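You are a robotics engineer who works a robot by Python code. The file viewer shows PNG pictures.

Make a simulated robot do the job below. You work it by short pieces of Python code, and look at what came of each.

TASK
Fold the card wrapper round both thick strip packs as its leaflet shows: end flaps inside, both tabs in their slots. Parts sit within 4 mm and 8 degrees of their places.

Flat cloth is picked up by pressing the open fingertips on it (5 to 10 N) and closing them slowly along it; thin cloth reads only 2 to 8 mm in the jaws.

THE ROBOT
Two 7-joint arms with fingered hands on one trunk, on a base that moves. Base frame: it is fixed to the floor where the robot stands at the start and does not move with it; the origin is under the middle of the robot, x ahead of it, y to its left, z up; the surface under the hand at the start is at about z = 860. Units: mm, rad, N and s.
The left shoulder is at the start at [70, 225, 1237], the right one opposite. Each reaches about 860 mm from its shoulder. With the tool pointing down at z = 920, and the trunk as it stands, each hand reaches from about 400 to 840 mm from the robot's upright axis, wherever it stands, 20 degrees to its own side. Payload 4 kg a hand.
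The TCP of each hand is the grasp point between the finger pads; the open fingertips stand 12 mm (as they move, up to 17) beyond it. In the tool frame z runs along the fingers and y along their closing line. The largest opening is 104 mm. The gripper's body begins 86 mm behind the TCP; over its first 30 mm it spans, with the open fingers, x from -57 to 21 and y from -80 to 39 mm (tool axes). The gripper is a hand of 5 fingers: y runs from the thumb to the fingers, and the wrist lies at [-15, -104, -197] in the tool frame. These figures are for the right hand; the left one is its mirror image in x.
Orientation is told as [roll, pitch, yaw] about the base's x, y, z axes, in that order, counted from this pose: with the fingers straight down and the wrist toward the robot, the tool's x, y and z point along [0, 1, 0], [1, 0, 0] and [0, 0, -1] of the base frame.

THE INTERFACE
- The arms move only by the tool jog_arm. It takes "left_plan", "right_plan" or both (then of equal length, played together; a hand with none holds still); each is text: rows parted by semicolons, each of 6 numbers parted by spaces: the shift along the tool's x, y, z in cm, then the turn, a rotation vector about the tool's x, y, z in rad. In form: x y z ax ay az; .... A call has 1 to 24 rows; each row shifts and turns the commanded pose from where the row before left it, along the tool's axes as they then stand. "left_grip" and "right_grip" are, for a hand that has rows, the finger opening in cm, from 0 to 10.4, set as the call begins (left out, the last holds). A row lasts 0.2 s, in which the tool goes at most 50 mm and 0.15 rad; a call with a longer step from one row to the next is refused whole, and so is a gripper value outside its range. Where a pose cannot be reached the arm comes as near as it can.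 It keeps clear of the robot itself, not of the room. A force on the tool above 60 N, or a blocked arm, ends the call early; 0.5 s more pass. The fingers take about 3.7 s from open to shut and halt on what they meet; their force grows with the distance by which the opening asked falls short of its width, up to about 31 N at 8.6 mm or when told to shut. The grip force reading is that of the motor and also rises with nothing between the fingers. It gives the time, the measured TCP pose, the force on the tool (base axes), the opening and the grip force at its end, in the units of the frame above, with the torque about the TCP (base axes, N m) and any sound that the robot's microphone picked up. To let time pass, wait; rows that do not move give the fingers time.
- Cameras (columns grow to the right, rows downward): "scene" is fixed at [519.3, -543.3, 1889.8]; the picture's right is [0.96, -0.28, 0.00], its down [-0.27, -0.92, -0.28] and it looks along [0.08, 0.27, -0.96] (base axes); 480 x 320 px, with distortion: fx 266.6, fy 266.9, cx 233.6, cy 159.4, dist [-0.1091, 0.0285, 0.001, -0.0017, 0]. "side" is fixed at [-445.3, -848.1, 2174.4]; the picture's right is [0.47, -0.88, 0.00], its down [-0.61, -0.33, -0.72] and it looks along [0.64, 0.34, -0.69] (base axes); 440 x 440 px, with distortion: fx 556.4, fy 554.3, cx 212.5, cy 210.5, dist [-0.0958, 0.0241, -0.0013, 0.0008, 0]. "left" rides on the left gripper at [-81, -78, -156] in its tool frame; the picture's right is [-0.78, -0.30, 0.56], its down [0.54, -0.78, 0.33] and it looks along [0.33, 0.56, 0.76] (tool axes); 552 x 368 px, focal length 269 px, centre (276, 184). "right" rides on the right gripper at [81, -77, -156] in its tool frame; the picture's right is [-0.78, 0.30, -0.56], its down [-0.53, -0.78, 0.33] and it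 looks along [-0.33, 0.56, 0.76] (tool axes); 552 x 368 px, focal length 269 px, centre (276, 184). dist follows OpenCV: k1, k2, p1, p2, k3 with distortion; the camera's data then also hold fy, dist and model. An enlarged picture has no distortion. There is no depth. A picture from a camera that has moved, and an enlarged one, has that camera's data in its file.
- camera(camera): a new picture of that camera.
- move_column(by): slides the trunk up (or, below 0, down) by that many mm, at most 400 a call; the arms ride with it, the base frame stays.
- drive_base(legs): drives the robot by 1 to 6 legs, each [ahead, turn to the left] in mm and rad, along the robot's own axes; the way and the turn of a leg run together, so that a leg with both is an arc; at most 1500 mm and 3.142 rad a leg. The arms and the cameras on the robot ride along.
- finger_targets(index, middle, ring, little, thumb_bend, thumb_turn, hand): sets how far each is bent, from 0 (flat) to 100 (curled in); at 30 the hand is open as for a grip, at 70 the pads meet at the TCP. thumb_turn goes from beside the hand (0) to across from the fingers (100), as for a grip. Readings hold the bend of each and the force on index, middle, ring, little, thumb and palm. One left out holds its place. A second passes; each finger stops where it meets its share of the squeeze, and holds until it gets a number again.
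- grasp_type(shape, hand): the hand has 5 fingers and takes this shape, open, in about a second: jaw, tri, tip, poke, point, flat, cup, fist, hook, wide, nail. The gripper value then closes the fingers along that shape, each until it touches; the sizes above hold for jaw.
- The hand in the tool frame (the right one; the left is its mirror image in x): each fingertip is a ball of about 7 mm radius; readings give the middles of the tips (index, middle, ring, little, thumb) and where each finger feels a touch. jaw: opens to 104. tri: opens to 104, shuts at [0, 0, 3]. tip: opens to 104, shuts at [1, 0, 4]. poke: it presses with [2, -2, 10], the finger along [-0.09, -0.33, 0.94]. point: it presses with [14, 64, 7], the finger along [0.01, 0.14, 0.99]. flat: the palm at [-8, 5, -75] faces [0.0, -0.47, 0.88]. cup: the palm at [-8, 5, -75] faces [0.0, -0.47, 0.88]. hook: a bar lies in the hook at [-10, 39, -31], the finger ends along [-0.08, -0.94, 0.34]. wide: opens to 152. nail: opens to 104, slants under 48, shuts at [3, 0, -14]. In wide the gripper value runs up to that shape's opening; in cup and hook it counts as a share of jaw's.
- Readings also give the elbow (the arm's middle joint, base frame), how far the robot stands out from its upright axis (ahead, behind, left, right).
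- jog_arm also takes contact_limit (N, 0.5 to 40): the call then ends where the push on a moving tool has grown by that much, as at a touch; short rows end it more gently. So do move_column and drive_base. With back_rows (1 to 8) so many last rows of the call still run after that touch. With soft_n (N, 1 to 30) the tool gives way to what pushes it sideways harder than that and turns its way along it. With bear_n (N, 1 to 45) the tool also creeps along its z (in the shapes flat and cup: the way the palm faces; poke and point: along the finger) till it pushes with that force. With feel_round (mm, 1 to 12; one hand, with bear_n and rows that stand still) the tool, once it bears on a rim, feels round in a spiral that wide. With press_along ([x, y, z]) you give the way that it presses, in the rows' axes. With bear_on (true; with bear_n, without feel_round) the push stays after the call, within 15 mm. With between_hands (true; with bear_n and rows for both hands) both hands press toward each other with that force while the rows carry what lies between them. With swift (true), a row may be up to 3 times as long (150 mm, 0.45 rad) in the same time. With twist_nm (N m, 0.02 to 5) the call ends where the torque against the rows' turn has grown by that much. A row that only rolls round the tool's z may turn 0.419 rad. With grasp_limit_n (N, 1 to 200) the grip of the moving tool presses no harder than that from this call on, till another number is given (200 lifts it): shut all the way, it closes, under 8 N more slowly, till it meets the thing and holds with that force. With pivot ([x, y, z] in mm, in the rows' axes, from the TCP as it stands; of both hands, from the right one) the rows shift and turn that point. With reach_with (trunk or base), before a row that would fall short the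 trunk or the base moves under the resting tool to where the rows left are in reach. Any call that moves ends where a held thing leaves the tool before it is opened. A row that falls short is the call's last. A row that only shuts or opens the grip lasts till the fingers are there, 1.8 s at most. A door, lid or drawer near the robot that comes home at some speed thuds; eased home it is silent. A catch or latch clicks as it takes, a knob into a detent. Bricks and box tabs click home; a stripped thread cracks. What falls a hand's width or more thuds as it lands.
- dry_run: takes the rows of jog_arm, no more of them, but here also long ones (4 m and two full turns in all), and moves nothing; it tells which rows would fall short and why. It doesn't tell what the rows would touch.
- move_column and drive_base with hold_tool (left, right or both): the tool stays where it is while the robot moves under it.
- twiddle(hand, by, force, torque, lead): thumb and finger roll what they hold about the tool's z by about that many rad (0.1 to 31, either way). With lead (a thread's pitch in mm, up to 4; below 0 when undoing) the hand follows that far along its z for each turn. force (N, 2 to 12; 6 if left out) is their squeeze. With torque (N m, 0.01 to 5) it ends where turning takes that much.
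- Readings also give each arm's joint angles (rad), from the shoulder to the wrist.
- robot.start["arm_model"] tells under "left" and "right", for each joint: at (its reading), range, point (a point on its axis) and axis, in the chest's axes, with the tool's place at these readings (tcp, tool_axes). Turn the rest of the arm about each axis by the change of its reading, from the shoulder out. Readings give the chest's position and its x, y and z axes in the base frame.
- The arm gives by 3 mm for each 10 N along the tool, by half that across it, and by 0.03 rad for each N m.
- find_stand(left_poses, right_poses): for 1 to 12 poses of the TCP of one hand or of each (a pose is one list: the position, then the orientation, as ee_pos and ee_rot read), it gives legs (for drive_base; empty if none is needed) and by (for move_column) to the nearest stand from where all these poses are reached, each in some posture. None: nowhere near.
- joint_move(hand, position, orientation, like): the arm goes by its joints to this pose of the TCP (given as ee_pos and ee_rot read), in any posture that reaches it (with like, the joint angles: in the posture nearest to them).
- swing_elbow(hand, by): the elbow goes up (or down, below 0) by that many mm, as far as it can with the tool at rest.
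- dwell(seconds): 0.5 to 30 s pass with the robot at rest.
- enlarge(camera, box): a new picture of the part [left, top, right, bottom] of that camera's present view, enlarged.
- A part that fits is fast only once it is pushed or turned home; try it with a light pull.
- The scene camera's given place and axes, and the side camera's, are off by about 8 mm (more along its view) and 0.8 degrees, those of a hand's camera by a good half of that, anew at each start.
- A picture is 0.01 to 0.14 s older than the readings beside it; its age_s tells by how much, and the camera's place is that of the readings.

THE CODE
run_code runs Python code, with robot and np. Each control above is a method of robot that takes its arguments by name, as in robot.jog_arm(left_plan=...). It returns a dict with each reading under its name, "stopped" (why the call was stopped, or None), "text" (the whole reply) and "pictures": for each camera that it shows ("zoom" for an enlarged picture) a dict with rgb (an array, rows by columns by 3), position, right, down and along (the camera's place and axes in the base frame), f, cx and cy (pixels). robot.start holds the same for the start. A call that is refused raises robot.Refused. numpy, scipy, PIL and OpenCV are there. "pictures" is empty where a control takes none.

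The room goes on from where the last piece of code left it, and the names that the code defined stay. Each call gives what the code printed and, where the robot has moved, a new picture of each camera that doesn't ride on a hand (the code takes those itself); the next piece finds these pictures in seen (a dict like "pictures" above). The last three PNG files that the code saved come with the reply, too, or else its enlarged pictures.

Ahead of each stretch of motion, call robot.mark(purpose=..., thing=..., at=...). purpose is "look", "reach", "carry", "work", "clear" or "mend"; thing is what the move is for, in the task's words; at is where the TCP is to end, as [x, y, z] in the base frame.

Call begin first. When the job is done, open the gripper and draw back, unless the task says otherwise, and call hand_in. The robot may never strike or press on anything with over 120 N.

Request:
begin()

```text
The code runs in /workdir/runs/start0.
t: 0.0
left_ee_pos: [573.3, 81.9, 1174.4]
left_ee_rot: [-0.001, 0.001, -0.001]
left_wrist_force: [-0.1, 0.8, -0.1]
left_ft_torque: [0.01, -0.01, 0.0]
left_grip_width: 103.5
left_grasp_force: 0.1
left_shape: jaw
left_bend: [30.0, 30.0, 30.0, 30.0, 30.0, 97.0]
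left_finger forces: [0.1, 0.1, 0.1, 0.0, 0.0, 0.0]
left_fingertips: [[-5.6, 57.5, 3.5], [10.9, 58.8, 4.3], [27.8, 60.0, -0.2], [42.8, 57.3, -18.4], [-0.4, -58.5, 2.0]]
left_joint angles: [1.651, 0.515, -1.253, 1.758, -2.047, 1.67, -2.002]
left_elbow: [366.1, 369.5, 1267.4]
right_ee_pos: [463.7, -394.5, 1052.1]
right_ee_rot: [-0.001, 0.0, 0.0]
right_wrist_force: [-0.6, 0.0, -0.2]
right_ft_torque: [-0.02, 0.02, 0.01]
right_grip_width: 103.5
right_grasp_force: 0.0
right_shape: jaw
right_bend: [30.0, 30.0, 30.0, 30.0, 30.0, 97.0]
right_finger forces: [0.0, 0.1, 0.1, 0.0, 0.1, 0.1]
right_fingertips: [[6.5, 57.7, 2.7], [-10.3, 59.0, 3.9], [-28.0, 59.3, 0.2], [-42.6, 56.5, -18.6], [-0.2, -59.0, 2.3]]
right_joint angles: [-0.103, 1.48, 0.202, 2.136, 1.194, -1.155, 0.602]
right_elbow: [88.6, -554.7, 1207.7]
trunk travel left (down, up): [-732.0, 208.0]
robot x, y, heading: [-2.7, 1.3, -0.002]
stands out: [649.0, 270.0, 442.0, 624.0]
chest position: [0.6, 0.3, 1236.7]
chest axes: [[1.0, 0.0, -0.0002], [0.0, 1.0, 0.0001], [0.0002, -0.0001, 1.0]]
at 0 s; pictures: scene, side
```

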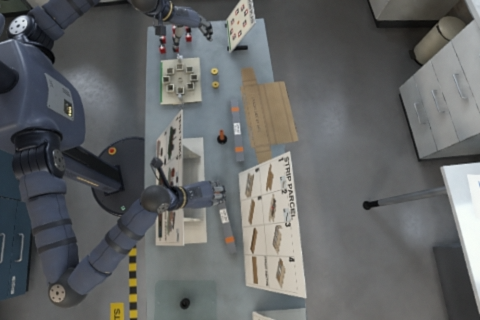

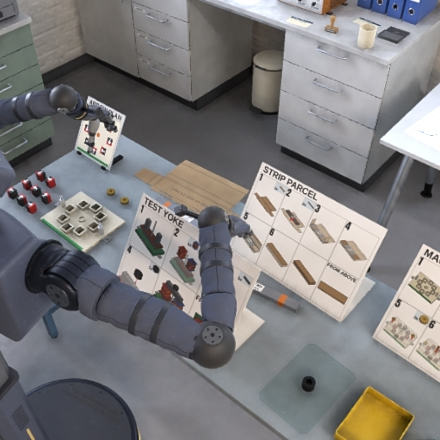

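```python
from PIL import Image
import numpy as np
def save(p,name,scale=1):
    im=Image.fromarray(p['rgb'].astype('uint8'))
    if scale!=1: im=im.resize((int(im.width*scale),int(im.height*scale)),Image.LANCZOS)
    im.save(name)
r=robot.enlarge(camera='side',box=[235,155,395,325]); z=r['pictures']['zoom']; print(z['rgb'].shape,{k:v for k,v in z.items() if k!='rgb'}); save(z,'a.png')
r=robot.enlarge(camera='scene',box=[200,55,320,175]); z=r['pictures']['zoom']; print(z['rgb'].shape); save(z,'b.png')
r=robot.enlarge(camera='scene',box=[190,145,330,305]); z=r['pictures']['zoom']; print(z['rgb'].shape); save(z,'c.png')
print(r['text'])
print(robot.start.keys())
```

```text
(440, 440, 3) {'position': array([-445.3, -848.1, 2174.4]), 'right': array([ 0.4701, -0.8826,  0.    ]), 'down': array([-0.613 , -0.3265, -0.7195]), 'along': array([ 0.635 ,  0.3383, -0.6945]), 'f': 1415.3, 'cx': -44.1, 'cy': 142.9, 'age_s': 0.118}
(320, 480, 3)
(320, 480, 3)
1.92 times; it has an f, cx and cy of its own
dict_keys(['stopped', 'text', 't', 'left_ee_pos', 'left_ee_rot', 'left_wrist_force', 'left_ft_torque', 'left_grip_width', 'left_grasp_force', 'left_shape', 'left_bend', 'left_finger forces', 'left_fingertips', 'left_joint angles', 'left_elbow', 'right_ee_pos', 'right_ee_rot', 'right_wrist_force', 'right_ft_torque', 'right_grip_width', 'right_grasp_force', 'right_shape', 'right_bend', 'right_finger forces', 'right_fingertips', 'right_joint angles', 'right_elbow', 'trunk travel left (down, up)', 'robot x, y, heading', 'stands out', 'chest position', 'chest axes', 'pictures', 'arm_model'])
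at 0 s; pictures: a.png, b.png, c.png
```

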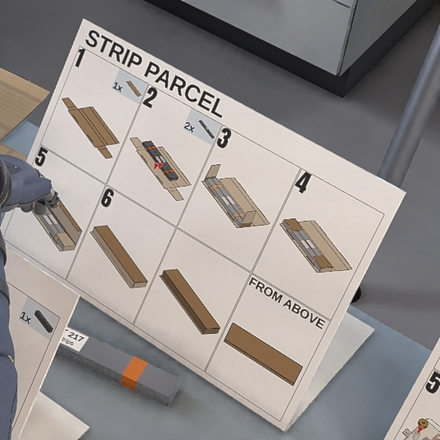

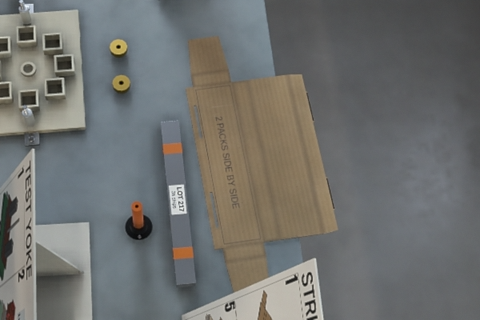

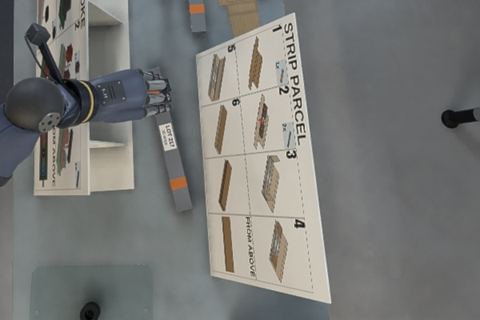

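```python
def zoom(cam,box):
    r=robot.enlarge(camera=cam,box=box); return r['pictures']['zoom']
def tile(ps,name,cols,scale=1):
    ims=[Image.fromarray(p['rgb'].astype('uint8')) for p in ps]
    w=max(i.width for i in ims);h=max(i.height for i in ims)
    rows=(len(ims)+cols-1)//cols
    o=Image.new('RGB',(w*cols,h*rows))
    for k,i in enumerate(ims): o.paste(i,((k%cols)*w,(k//cols)*h))
    if scale!=1:o=o.resize((int(o.width*scale),int(o.height*scale)),Image.LANCZOS)
    o.save(name)
cs=[(266,204),(293,218),(322,231),(351,249),(252,238),(277,255),(304,272),(333,292)]
ps=[zoom('side',[x-22,y-22,x+22,y+22]) for x,y in cs]
tile(ps[:4],'a.png',2,1.5);tile(ps[4:],'b.png',2,1.5)
```

```text
at 0 s; pictures: a.png, b.png
```

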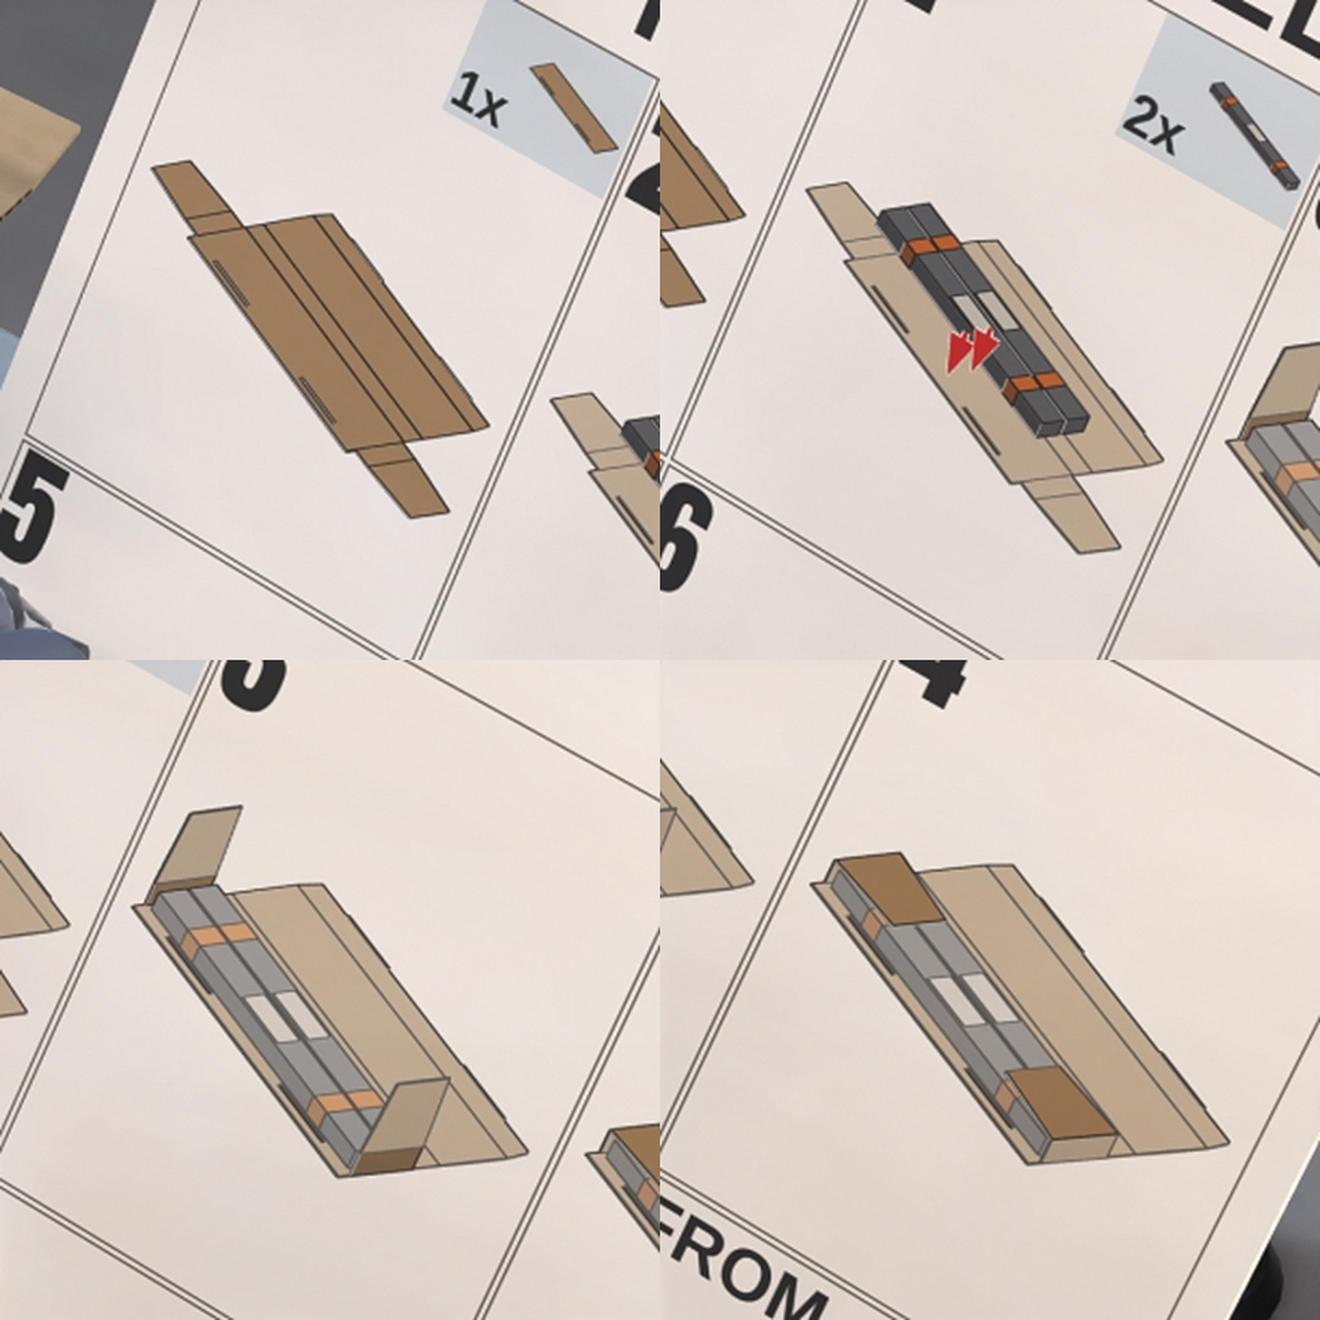

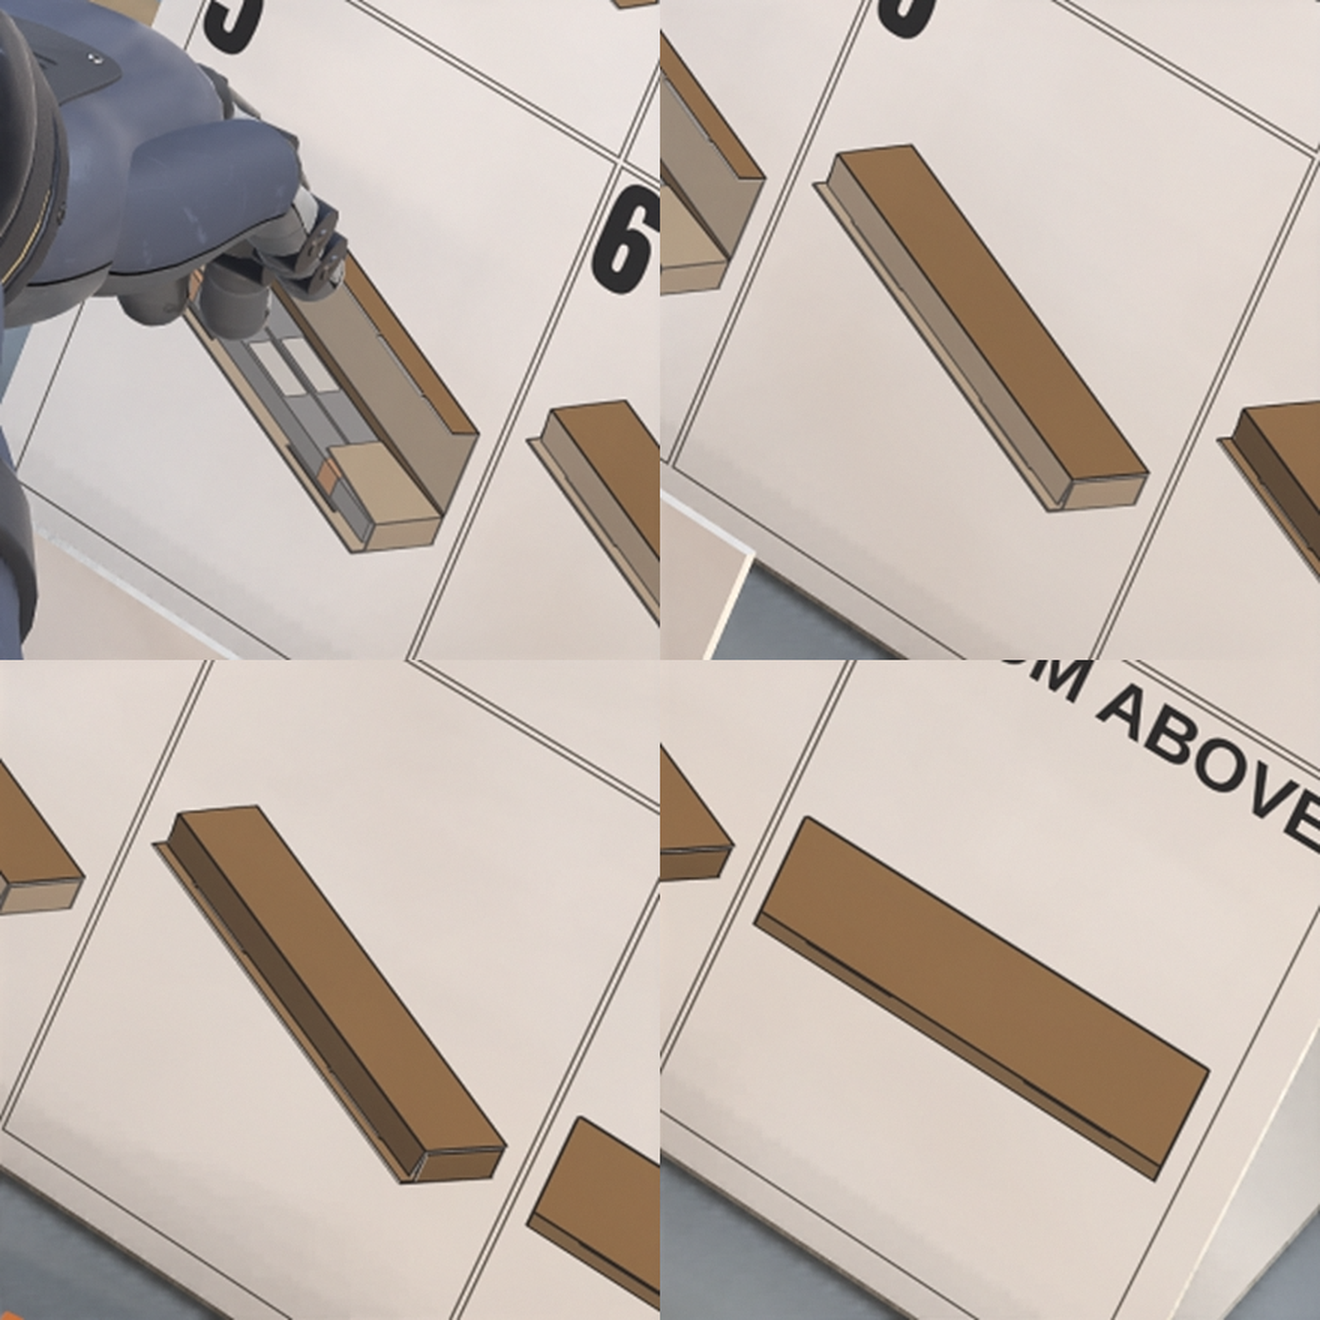

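```python
pl=robot.camera(camera='left')['pictures']['left']; pr=robot.camera(camera='right')['pictures']['right']
tile([pl,pr],'a.png',1,2)
S1=zoom('scene',[228,62,308,115]);S2=zoom('scene',[228,112,308,165])
tile([S1,S2],'b.png',1,2.2)
D1=zoom('side',[135,135,255,255]); save(D1,'c.png',2.5)
for p in (S1,S2,D1,pl,pr): print({k:v for k,v in p.items() if k!='rgb'})
print(robot.start['arm_model'])
```

```text
{'position': array([ 519.3, -543.3, 1889.8]), 'right': array([ 0.96, -0.28,  0.  ]), 'down': array([-0.2686, -0.9207, -0.283 ]), 'along': array([ 0.0793,  0.2717, -0.9591]), 'f': 1541.3, 'cx': 35.3, 'cy': 576.9, 'age_s': 0.101}
{'position': array([ 519.3, -543.3, 1889.8]), 'right': array([ 0.96, -0.28,  0.  ]), 'down': array([-0.2686, -0.9207, -0.283 ]), 'along': array([ 0.0793,  0.2717, -0.9591]), 'f': 1579.3, 'cx': 32.9, 'cy': 285.6, 'age_s': 0.101}
{'position': array([-445.3, -848.1, 2174.4]), 'right': array([ 0.4701, -0.8826,  0.    ]), 'down': array([-0.613 , -0.3265, -0.7195]), 'along': array([ 0.635 ,  0.3383, -0.6945]), 'f': 2025.9, 'cx': 284.1, 'cy': 276.8, 'age_s': 0.118}
{'position': array([ 493.8,    2.5, 1330.3]), 'right': array([-0.2959, -0.7747, -0.5589]), 'down': array([-0.7764,  0.5359, -0.3317]), 'along': array([ 0.5565,  0.3358, -0.76  ]), 'f': 268.7, 'cx': 276.0, 'cy': 184.0, 'age_s': 0.121}
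{'position': array([ 385.7, -312.6, 1208.5]), 'right': array([ 0.297 , -0.7755,  0.5572]), 'down': array([-0.7759, -0.5361, -0.3326]), 'along': array([ 0.5566, -0.3335, -0.7609]), 'f': 268.7, 'cx': 276.0, 'cy': 184.0, 'age_s': 0.117}
{'left': {'at': [1.65126, 0.51452, -1.25315, 1.75807, -2.0471, 1.67063, -2.00189], 'range': [[-1.15192, 2.96706], [-0.40143, 2.56563], [-2.56563, 2.56563], [0.03491, 2.51327], [-2.86234, 2.86234], [-2.00713, 2.00713], [-3.00197, 3.00197]], 'point': [[69.8, 155.2, 0.1], [69.8, 225.2, 0.0], [155.7, 273.9, 7.0], [364.9, 371.0, 30.2], [410.6, 287.9, 65.6], [467.8, 97.3, 135.1], [500.9, 97.3, 91.2]], 'axis': [[0.0, -1.0, 0.0001], [-0.0806, 0.0001, 0.9967], [-0.8677, -0.4921, -0.0701], [0.2298, -0.272, -0.9345], [-0.2715, 0.9041, -0.3299], [0.7253, 0.4175, 0.5474], [-0.6025, 0.0002, 0.7981]], 'slides': [False, False, False, False, False, False, False], 'tcp': [572.4, 82.3, -62.0], 'tool_axes': [[0.0003, 1.0, 0.0], [1.0, -0.0003, 0.0008], [0.0008, 0.0, -1.0]]}, 'right': {'at': [-0.10297, 1.47917, 0.20159, 2.13716, 1.19433, -1.15558, 0.60284], 'range': [[-1.15192, 2.96706], [-0.40143, 2.56563], [-2.56563, 2.56563], [0.03491, 2.51327], [-2.86234, 2.86234], [-2.00713, 2.00713], [-3.00197, 3.00197]], 'point': [[69.8, -154.8, 0.1], [69.8, -224.8, 0.1], [68.9, -323.4, -8.9], [86.6, -553.8, -27.9], [180.9, -519.4, -15.4], [359.0, -410.0, 12.3], [392.1, -410.0, -31.6]], 'axis': [[0.0, -1.0, 0.0001], [-0.9947, 0.0, 0.1027], [-0.0094, -0.9958, -0.0908], [-0.099, -0.0895, 0.9911], [0.8447, 0.5189, 0.1312], [0.4527, -0.8235, 0.3418], [0.6019, -0.0005, -0.7985]], 'slides': [False, False, False, False, False, False, False], 'tcp': [463.4, -395.1, -185.0], 'tool_axes': [[0.0, 1.0, -0.0006], [1.0, 0.0, 0.0001], [0.0001, -0.0006, -1.0]]}}
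at 0 s; pictures: a.png, b.png, c.png
```

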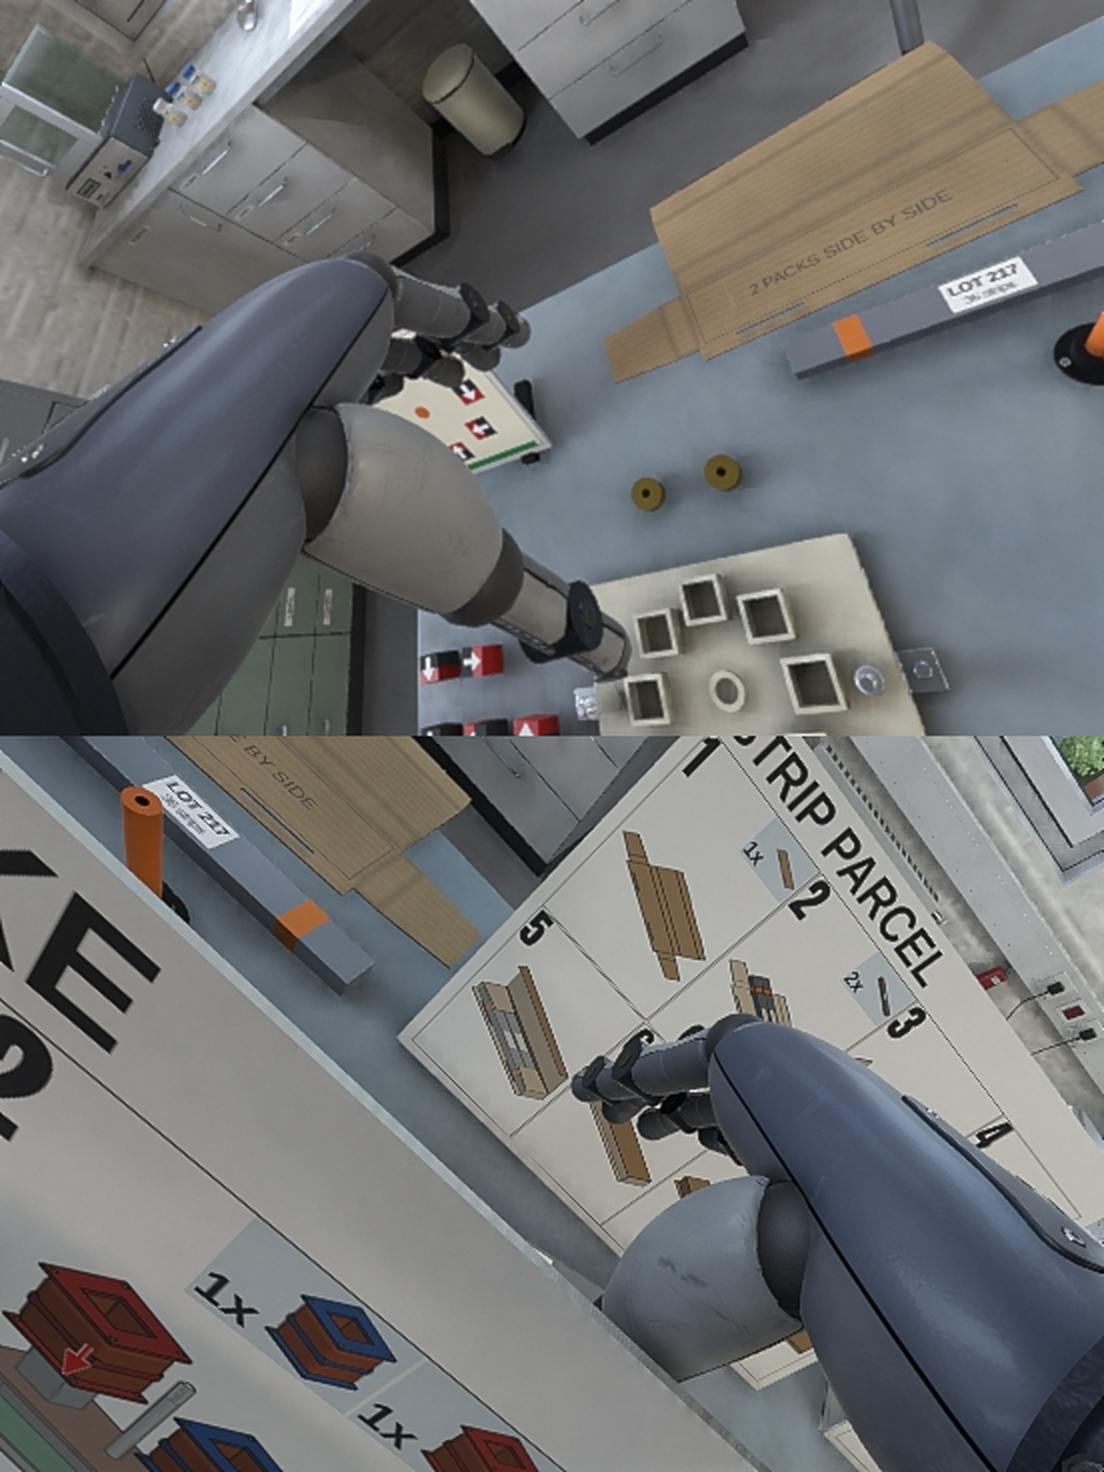

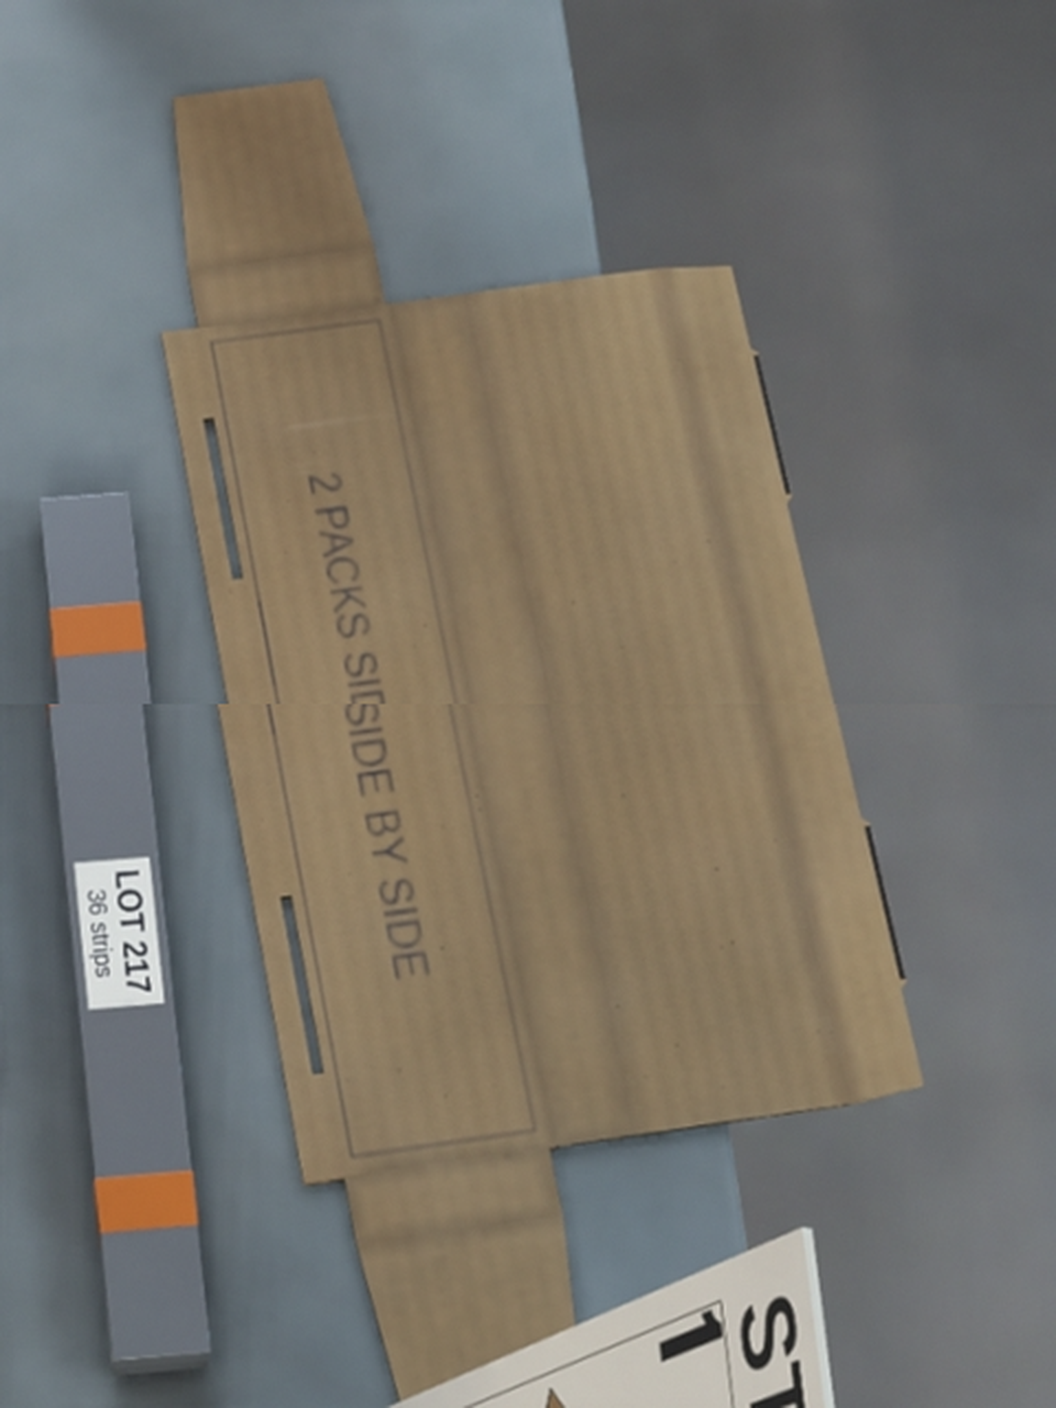

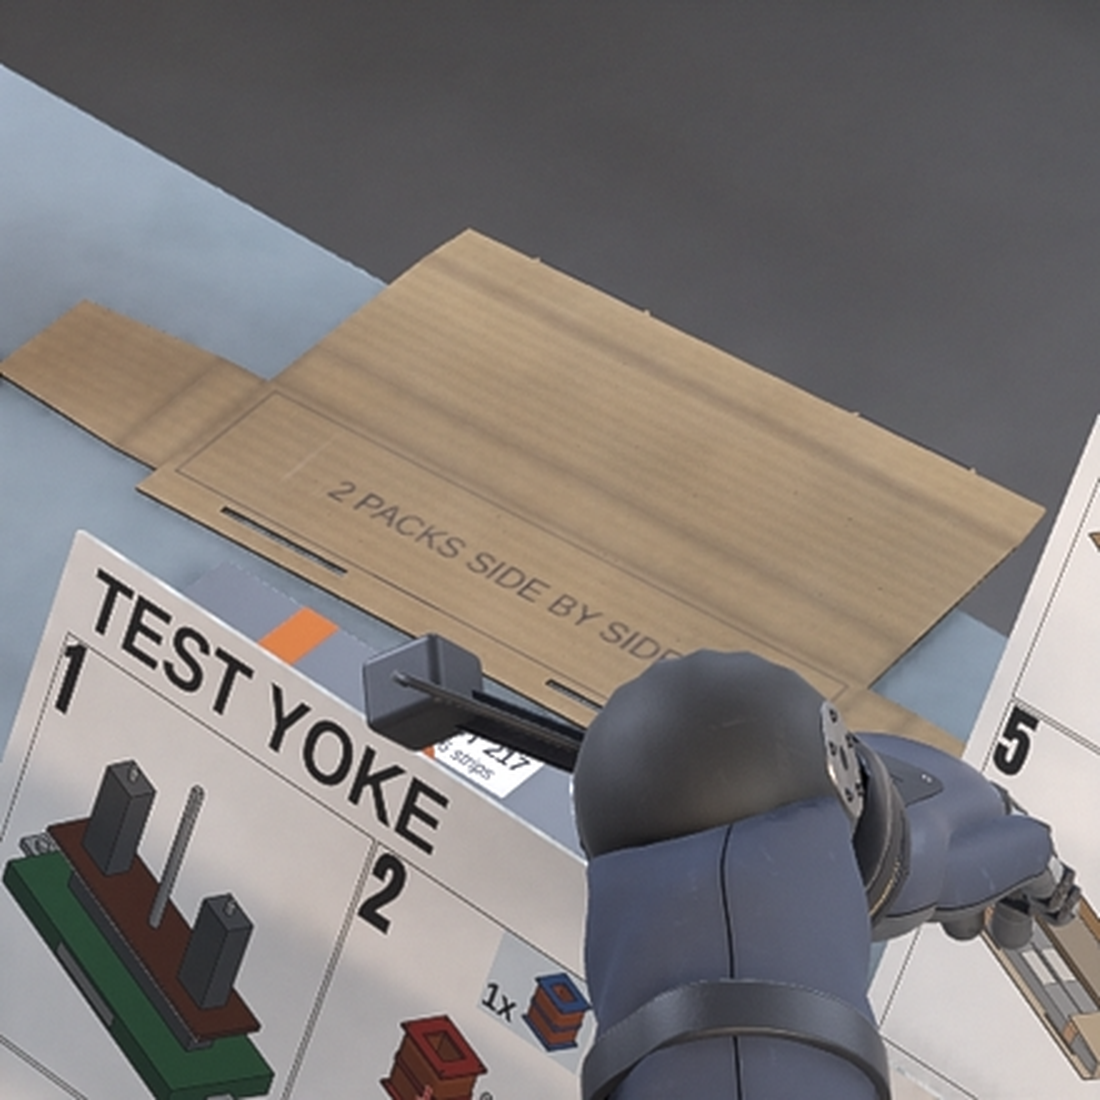

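```python
import cv2
from scipy.spatial.transform import Rotation as Rot
def ray(p,u,v):
    d=p['along']+p['right']*(u-p['cx'])/p['f']+p['down']*(v-p['cy'])/p['f']; return np.array(p['position'],float),d/np.linalg.norm(d)
def onz(p,u,v,z):
    o,d=ray(p,u,v); return o+d*(z-o[2])/d[2]
def proj(p,X):
    X=np.asarray(X,float)-p['position']; zz=X@p['along']
    x=X@p['right']/zz;y=X@p['down']/zz
    fy=p['f']
    if 'dist' in p:
        k1,k2,p1,p2,k3=p['dist'];r2=x*x+y*y;k=1+k1*r2+k2*r2*r2
        x,y=x*k+2*p1*x*y+p2*(r2+2*x*x),y*k+p1*(r2+2*y*y)+2*p2*x*y; fy=p['fy']
    return np.stack([p['cx']+p['f']*x,p['cy']+fy*y],-1)
def tri(obs):
    A=np.zeros((3,3));b=np.zeros(3);rs=[ray(*o) for o in obs]
    for o,d in rs:
        M=np.eye(3)-np.outer(d,d);A+=M;b+=M@o
    X=np.linalg.solve(A,b)
    return X,[round(float(np.linalg.norm(np.cross(X-o,d))),1) for o,d in rs]
L1=zoom('left',[290,70,470,200]);L2=zoom('left',[400,10,552,130]);L3=zoom('left',[380,100,552,215])
R1=zoom('right',[90,0,260,135]);R2=zoom('right',[0,0,180,120])
tile([L1,L2],'a.png',1,2);tile([R1,R2],'b.png',1,2);save(L3,'c.png',2)
print(L1['rgb'].shape, robot.start['pictures']['scene'].keys())
```

```text
(368, 552, 3) dict_keys(['position', 'right', 'down', 'along', 'f', 'cx', 'cy', 'fy', 'dist', 'model', 'age_s', 'rgb'])
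at 0 s; pictures: a.png, b.png, c.png
```

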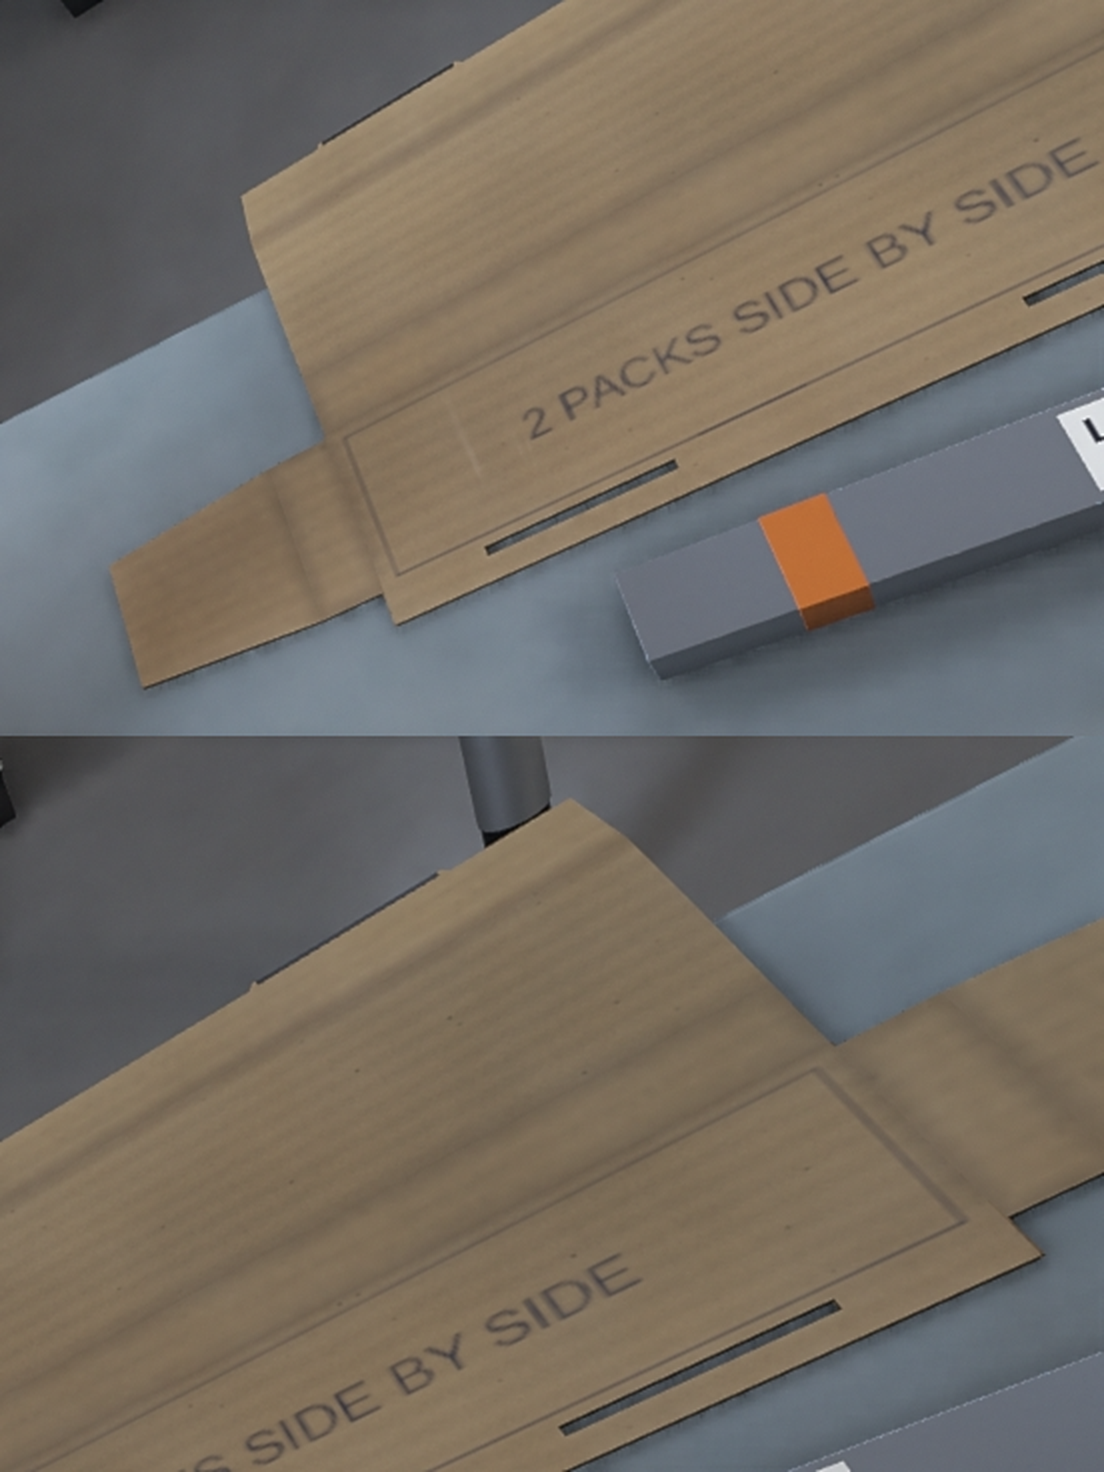

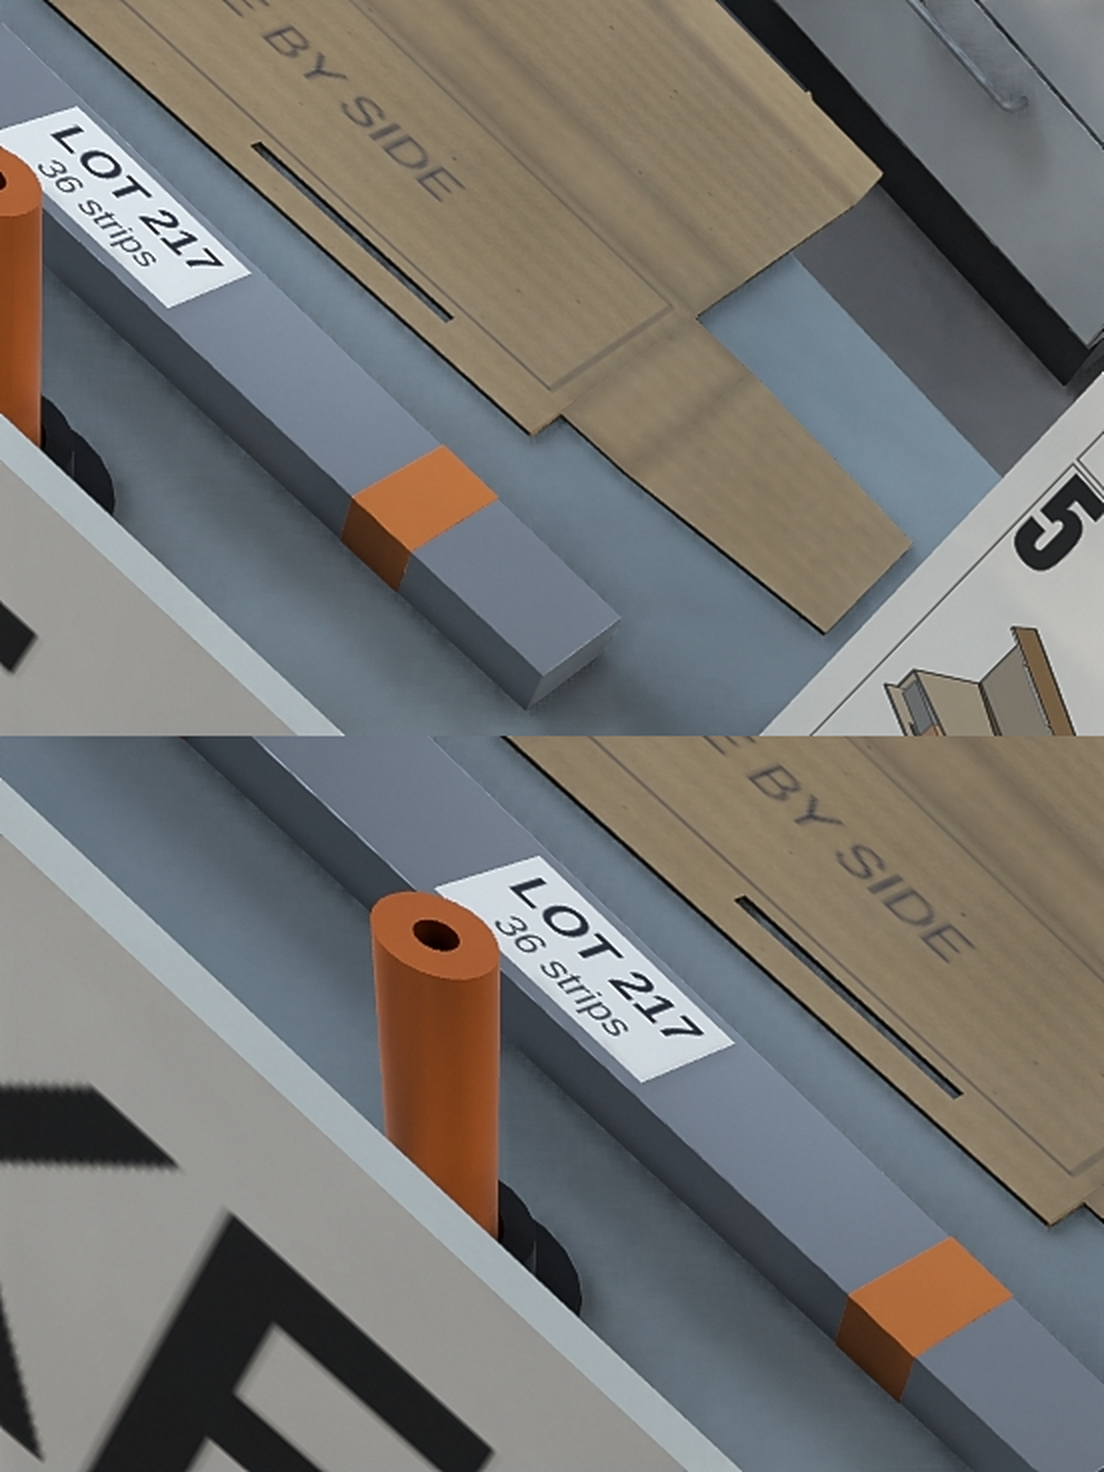

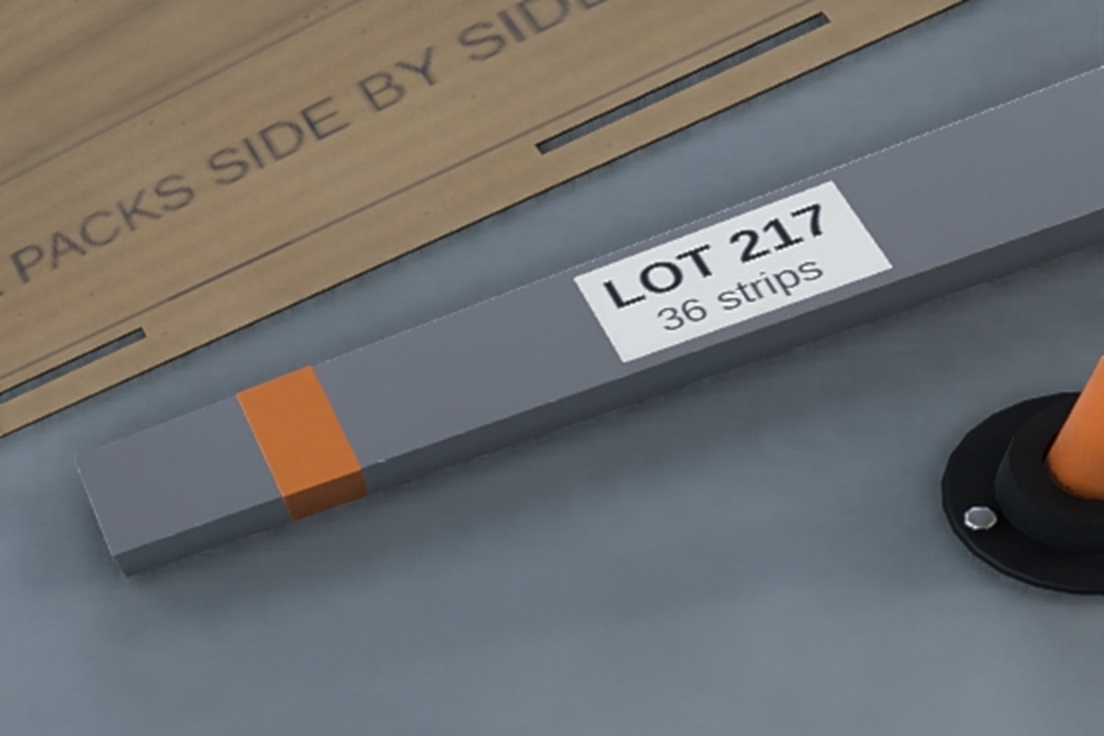

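```python
from scipy.optimize import least_squares
views={'S1':(S1,2.2,0,'scene'),'S2':(S2,2.2,704,'scene'),'D1':(D1,2.5,0,'side'),'L1':(L1,2,0,'left'),'L2':(L2,2,736,'left'),'L3':(L3,2,0,'left'),'R1':(R1,2,0,'right'),'R2':(R2,2,736,'right')}
F={
'A':{'S1':(162,332),'L1':(397,625),'D1':(136,490)},
'B':{'S2':(305,1184),'L2':(1045,1254),'R1':(532,435)},
'NL':{'S1':(212,342),'L1':(398,575),'D1':(176,471)},
'FL':{'S1':(380,320),'L1':(344,437),'D1':(275,392)},
'NR':{'S2':(352,1157),'L2':(967,1220),'R1':(551,389)},
'FR':{'S2':(535,1131),'L2':(817,1066),'R1':(671,306),'D1':(848,686)},
'lidL':{'S1':(732,266),'L1':(241,196),'D1':(469,228)},
'lidR':{'S2':(923,1085),'L2':(571,798),'R1':(882,174),'D1':(1046,511)},
'flLn':{'S1':(174,97),'L1':(144,688),'D1':(0,374)},
'flLf':{'S1':(323,79),'L1':(110,567),'D1':(86,299)},
'inL':{'S1':(386,304),'L1':(325,441),'D1':(266,380)},
'inR':{'S2':(552,1148),'L2':(836,1046),'R1':(697,317)},
'rootL':{'S1':(198,327),'L1':(383,594),'D1':(156,468)},
'rootR':{'S2':(345,1179),'L2':(1010,1217),'R1':(563,414)},
'p1Ln':{'S1':(40,498),'L1':(649,659),'L3':(113,556)},
'p1Lf':{'S1':(128,492),'L1':(615,573),'L3':(77,459)},
'p1Rn':{'S2':(111,1360),'R1':(541,678)},
'p1Rf':{'S2':(210,1353),'R1':(620,620)},
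'lab1':{'S2':(74,863),'L3':(625,362),'R2':(435,886)},
'lab2':{'S2':(149,857),'L3':(574,277),'R2':(539,856)},
'lab3':{'S2':(164,1002),'L3':(834,181),'R2':(734,1043)},
'lab4':{'S2':(89,1009),'L3':(892,266),'R2':(641,1082),'D1':(503,797)},
'sL1':{'S1':(209,419),'L1':(487,551),'D1':(224,510)},
'sL2':{'S1':(237.5,578),'L1':(676,464),'D1':(344,572)},
'sR1':{'S2':(286,896.5),'L2':(562,1431),'R1':(256,146),'D1':(550,682)},
'sR2':{'S2':(318,1073.5),'L2':(838,1304),'R1':(450,320)},
'tL1':{'S1':(757,352),'L1':(320,144),'D1':(539,257)},
'tL2':{'S1':(791,496),'L1':(457,62),'D1':(648,310)},
'tR1':{'S2':(869,823),'L2':(254,983),'D1':(858,411)},
'tR2':{'S2':(907,981),'L2':(440,871),'D1':(974,467),'R1':(811,93)},
}
def corr(p,c):
    q=dict(p);B=np.stack([p['right'],p['down'],p['along']],1)
    B2=B@Rot.from_rotvec(c[3:]).as_matrix()
    q['position']=p['position']+B@c[:3];q['right'],q['down'],q['along']=B2.T;return q
cams=['scene','side','left','right']
def uv(v,xy): 
    p,s,oy,c=views[v]; return np.array([xy[0]/s,(xy[1]-oy)/s])
def bundle(F,flat,zflat=None):
    names=list(F)
    X0=np.array([tri([(views[v][0],*uv(v,xy)) for v,xy in F[n].items()])[0] for n in names])
    def res(x):
        C=x[:24].reshape(4,6);X=x[25:].reshape(-1,3);r=[]
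        P={v:corr(views[v][0],C[cams.index(views[v][3])]) for v in views}
        for i,n in enumerate(names):
            for v,xy in F[n].items(): r+=list((proj(P[v],X[i])-uv(v,xy))/0.7)
            if n in flat: r.append((X[i,2]-x[24])/0.3)
        for k in range(4):
            s=1 if k<2 else .55
            r+=list(C[k,:3]/(np.array([5,5,8])*s))+list(C[k,3:]/(0.008*s))
        if zflat: r.append((x[24]-zflat[0])/zflat[1])
        return np.array(r)
    o=least_squares(res,np.r_[np.zeros(24),862,X0.ravel()],loss='soft_l1')
    return dict(zip(cams,o.x[:24].reshape(4,6))),dict(zip(names,o.x[25:].reshape(-1,3))),o
flat=['A','B','NL','FL','NR','FR','sL1','sL2','sR1','sR2']
np.set_printoptions(precision=3,suppress=True,linewidth=160)
CC,PT,o=bundle(F,flat)
print(o.cost,o.x[24]);print(CC)
for n in PT: print(n,PT[n].round(1))
```

```text
25.586681828228244 865.4471163413506
{'scene': array([ -1.644,   0.895, -18.71 ,  -0.006,   0.006,   0.014]), 'side': array([ 1.561, -1.652, -0.332, -0.002, -0.01 , -0.001]), 'left': array([ 2.843,  1.259, -0.999, -0.   ,  0.004,  0.   ]), 'right': array([-0.732, -4.23 ,  1.053,  0.003, -0.003,  0.004])}
A [734.5  53.6 865.4]
B [ 691.3 -236.4  865.3]
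NL [750.1  45.  865.5]
FL [808.8  36.1 865.5]
NR [ 708.6 -232.5  865.6]
FR [ 766.9 -241.1  865.5]
lidL [933.4  20.6 865.3]
lidR [ 890.7 -262.7  864.6]
flLn [767.5 142.5 864.4]
flLf [820.2 134.2 865.7]
inL [812.8  42.4 864.9]
inR [ 770.1 -248.   864.9]
rootL [747.2  52.3 865.7]
rootR [ 704.1 -238.6  865.1]
p1Ln [672.7  -4.4 882.7]
p1Lf [701.7 -10.6 882. ]
p1Rn [ 614.1 -278.   881.2]
p1Rf [ 644.  -284.4  880.3]
lab1 [ 651.8 -117.3  882.9]
lab2 [ 675.4 -122.2  882.3]
lab3 [ 664.6 -171.2  882.6]
lab4 [ 641.6 -166.1  882.3]
sL1 [740.   16.8 865.4]
sL2 [730.8 -43.8 865.5]
sR1 [ 716.3 -141.6  865.3]
sR2 [ 707.1 -202.5  865.5]
tL1 [929.6 -14.5 866. ]
tL2 [921.5 -70.  865.5]
tR1 [ 905.9 -173.   866. ]
tR2 [ 898.2 -228.1  865.1]
at 0 s; pictures: none, as the robot has not moved
```

```python
CC,PT,o=bundle(F,flat+['lidL','lidR','inL','inR','flLn','flLf'],(862.5,2))
print(o.cost,o.x[24]);print(CC)
W0=np.mean([PT[k] for k in['NL','FL','NR','FR']],0)
u=(PT['NL']+PT['FL']-PT['NR']-PT['FR']+PT['A']-PT['B']);u[2]=0;u/=np.linalg.norm(u);n=np.array([u[1],-u[0],0]);Z=np.array([0,0,1.])
WB=np.stack([n,u,Z],1)
print(W0,np.degrees(np.arctan2(n[1],n[0])))
for k in PT: print(k,PT[k].round(1),((PT[k]-W0)@WB).round(1))
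def ortho(p,O,B,xr,yr,s=4,grid=10):
    # image: up = +x (far), right = -y
    xs=np.arange(xr[1],xr[0],-1/s);ys=np.arange(yr[1],yr[0],-1/s)
    G=O+xs[:,None,None]*B[:,0]+ys[None,:,None]*B[:,1]
    m=proj(p,G.reshape(-1,3)).reshape(len(xs),len(ys),2).astype('float32')-0.5
    return cv2.remap(p['rgb'].astype('uint8'),m[...,0],m[...,1],cv2.INTER_CUBIC)
def ticks(im,xr,yr,s,step=20):
    im=im.copy()
    for x in range(int(np.ceil(xr[0]/step))*step,int(xr[1]),step):
        v=int((xr[1]-x)*s);cv2.line(im,(0,v),(12,v),(255,255,0),1);cv2.putText(im,str(x),(14,v+4),0,.4,(255,255,0),1)
    for y in range(int(np.ceil(yr[0]/step))*step,int(yr[1]),step):
        v=int((yr[1]-y)*s);cv2.line(im,(v,0),(v,12),(255,255,0),1);cv2.putText(im,str(y),(v-12,24),0,.4,(255,255,0),1)
    return im
xr=(-70,180);yr=(-260,260)
a=np.maximum(ortho(corr(S1,CC['scene']),W0,WB,xr,yr,2.5),ortho(corr(S2,CC['scene']),W0,WB,xr,yr,2.5))
b=ortho(corr(R1,CC['right']),W0,WB,xr,yr,2.5)
Image.fromarray(np.vstack([ticks(a,xr,yr,2.5),ticks(b,xr,yr,2.5)])).save('a.png')
g=a.mean(2)
prof=g[:,int((260-130)*2.5):int((260-40)*2.5)].mean(1);xs=np.arange(180,-70,-.4)
from scipy.signal import find_peaks
print('x creases',xs[find_peaks(-prof,prominence=3)[0]])
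prof=g[int((180-20)*2.5):int((180+20)*2.5)].mean(0);ys=np.arange(260,-260,-.4)
print('y creases',ys[find_peaks(-prof,prominence=4)[0]])
S3=zoom('scene',[165,180,285,260]);save(S3,'b.png',2.2)
S4=zoom('scene',[100,0,340,160]);save(S4,'c.png',2.2)
```

```text
26.64438045515655 863.1831083075601
{'scene': array([ -0.905,   1.709, -18.985,  -0.006,   0.007,   0.013]), 'side': array([ 1.681, -0.622, -2.353, -0.002, -0.01 , -0.002]), 'left': array([ 2.779,  1.728,  0.637,  0.001,  0.004, -0.   ]), 'right': array([-1.122, -3.705,  2.415,  0.004, -0.002,  0.004])}
[760.166 -98.148 863.283] -8.517946298401432
A [736.   54.  863.2] [-46.5 146.9  -0.1]
B [ 692.7 -236.8  863.1] [ -46.2 -147.1   -0.2]
NL [751.7  45.3 863.2] [-29.7 140.6  -0.1]
FL [810.4  36.5 863.2] [ 29.8 140.6  -0.1]
NR [ 710.1 -232.9  863.4] [ -29.6 -140.7    0.1]
FR [ 768.5 -241.5  863.3] [  29.5 -140.5    0. ]
lidL [935.3  20.8 863.2] [155.6 143.6  -0.1]
lidR [ 892.3 -263.1  863.1] [ 155.1 -143.6   -0.2]
flLn [768.6 142.7 863.2] [-27.3 239.4  -0.1]
flLf [822.  134.8 863.2] [ 26.6 239.6  -0.1]
inL [814.3  42.6 863.2] [ 32.7 147.2  -0.1]
inR [ 771.6 -248.4  863.1] [  33.6 -146.9   -0.2]
rootL [748.7  52.6 863.5] [-33.7 147.4   0.2]
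rootR [ 705.5 -239.   863. ] [ -33.2 -147.4   -0.3]
p1Ln [674.1  -4.1 880.4] [-99.   80.3  17.1]
p1Lf [703.1 -10.4 879.7] [-69.4  78.3  16.4]
p1Rn [ 615.3 -278.6  879.1] [-116.5 -199.9   15.8]
p1Rf [ 645.3 -284.9  878.2] [ -86.  -201.8   14.9]
lab1 [ 653.1 -117.4  880.6] [-103.1  -34.9   17.4]
lab2 [ 676.7 -122.2  880.1] [-78.9 -36.2  16.8]
lab3 [ 666.  -171.4  880.4] [-82.3 -86.4  17.1]
lab4 [ 642.9 -166.3  880.1] [-105.9  -84.7   16.8]
sL1 [741.5  17.1 863.2] [-35.5 111.2  -0.1]
sL2 [732.3 -43.6 863.2] [-35.6  49.8  -0. ]
sR1 [ 717.8 -141.7  863.1] [-35.4 -49.4  -0.2]
sR2 [ 708.6 -202.8  863.2] [ -35.5 -111.1   -0.1]
tL1 [931.4 -14.4 864.1] [157.  108.2   0.8]
tL2 [923.3 -70.  863.6] [157.2  52.    0.3]
tR1 [ 907.7 -173.2  864.1] [157.1 -52.3   0.8]
tR2 [ 900.  -228.5  863.3] [ 157.6 -108.2    0. ]
x creases [156.8 140.4 130.8 119.2 112.   88.8  81.2  73.6  60.4  48.   34.8  29.6  20.8  12.4   4.8  -4.4 -10.4 -18.  -25.6 -30.  -34.8 -41.2 -47.2 -67.2]
y creases [ 240.8  223.6  170.4  146.4  140.4   78.8   70.4   50.8   39.6   29.2    8.8    4.8    0.4   -6.8  -10.4  -25.6  -31.2  -38.8  -56.   -60.4  -64.4  -75.6
 -140.4 -146.  -169.2]
at 0 s; pictures: a.png, b.png, c.png
```

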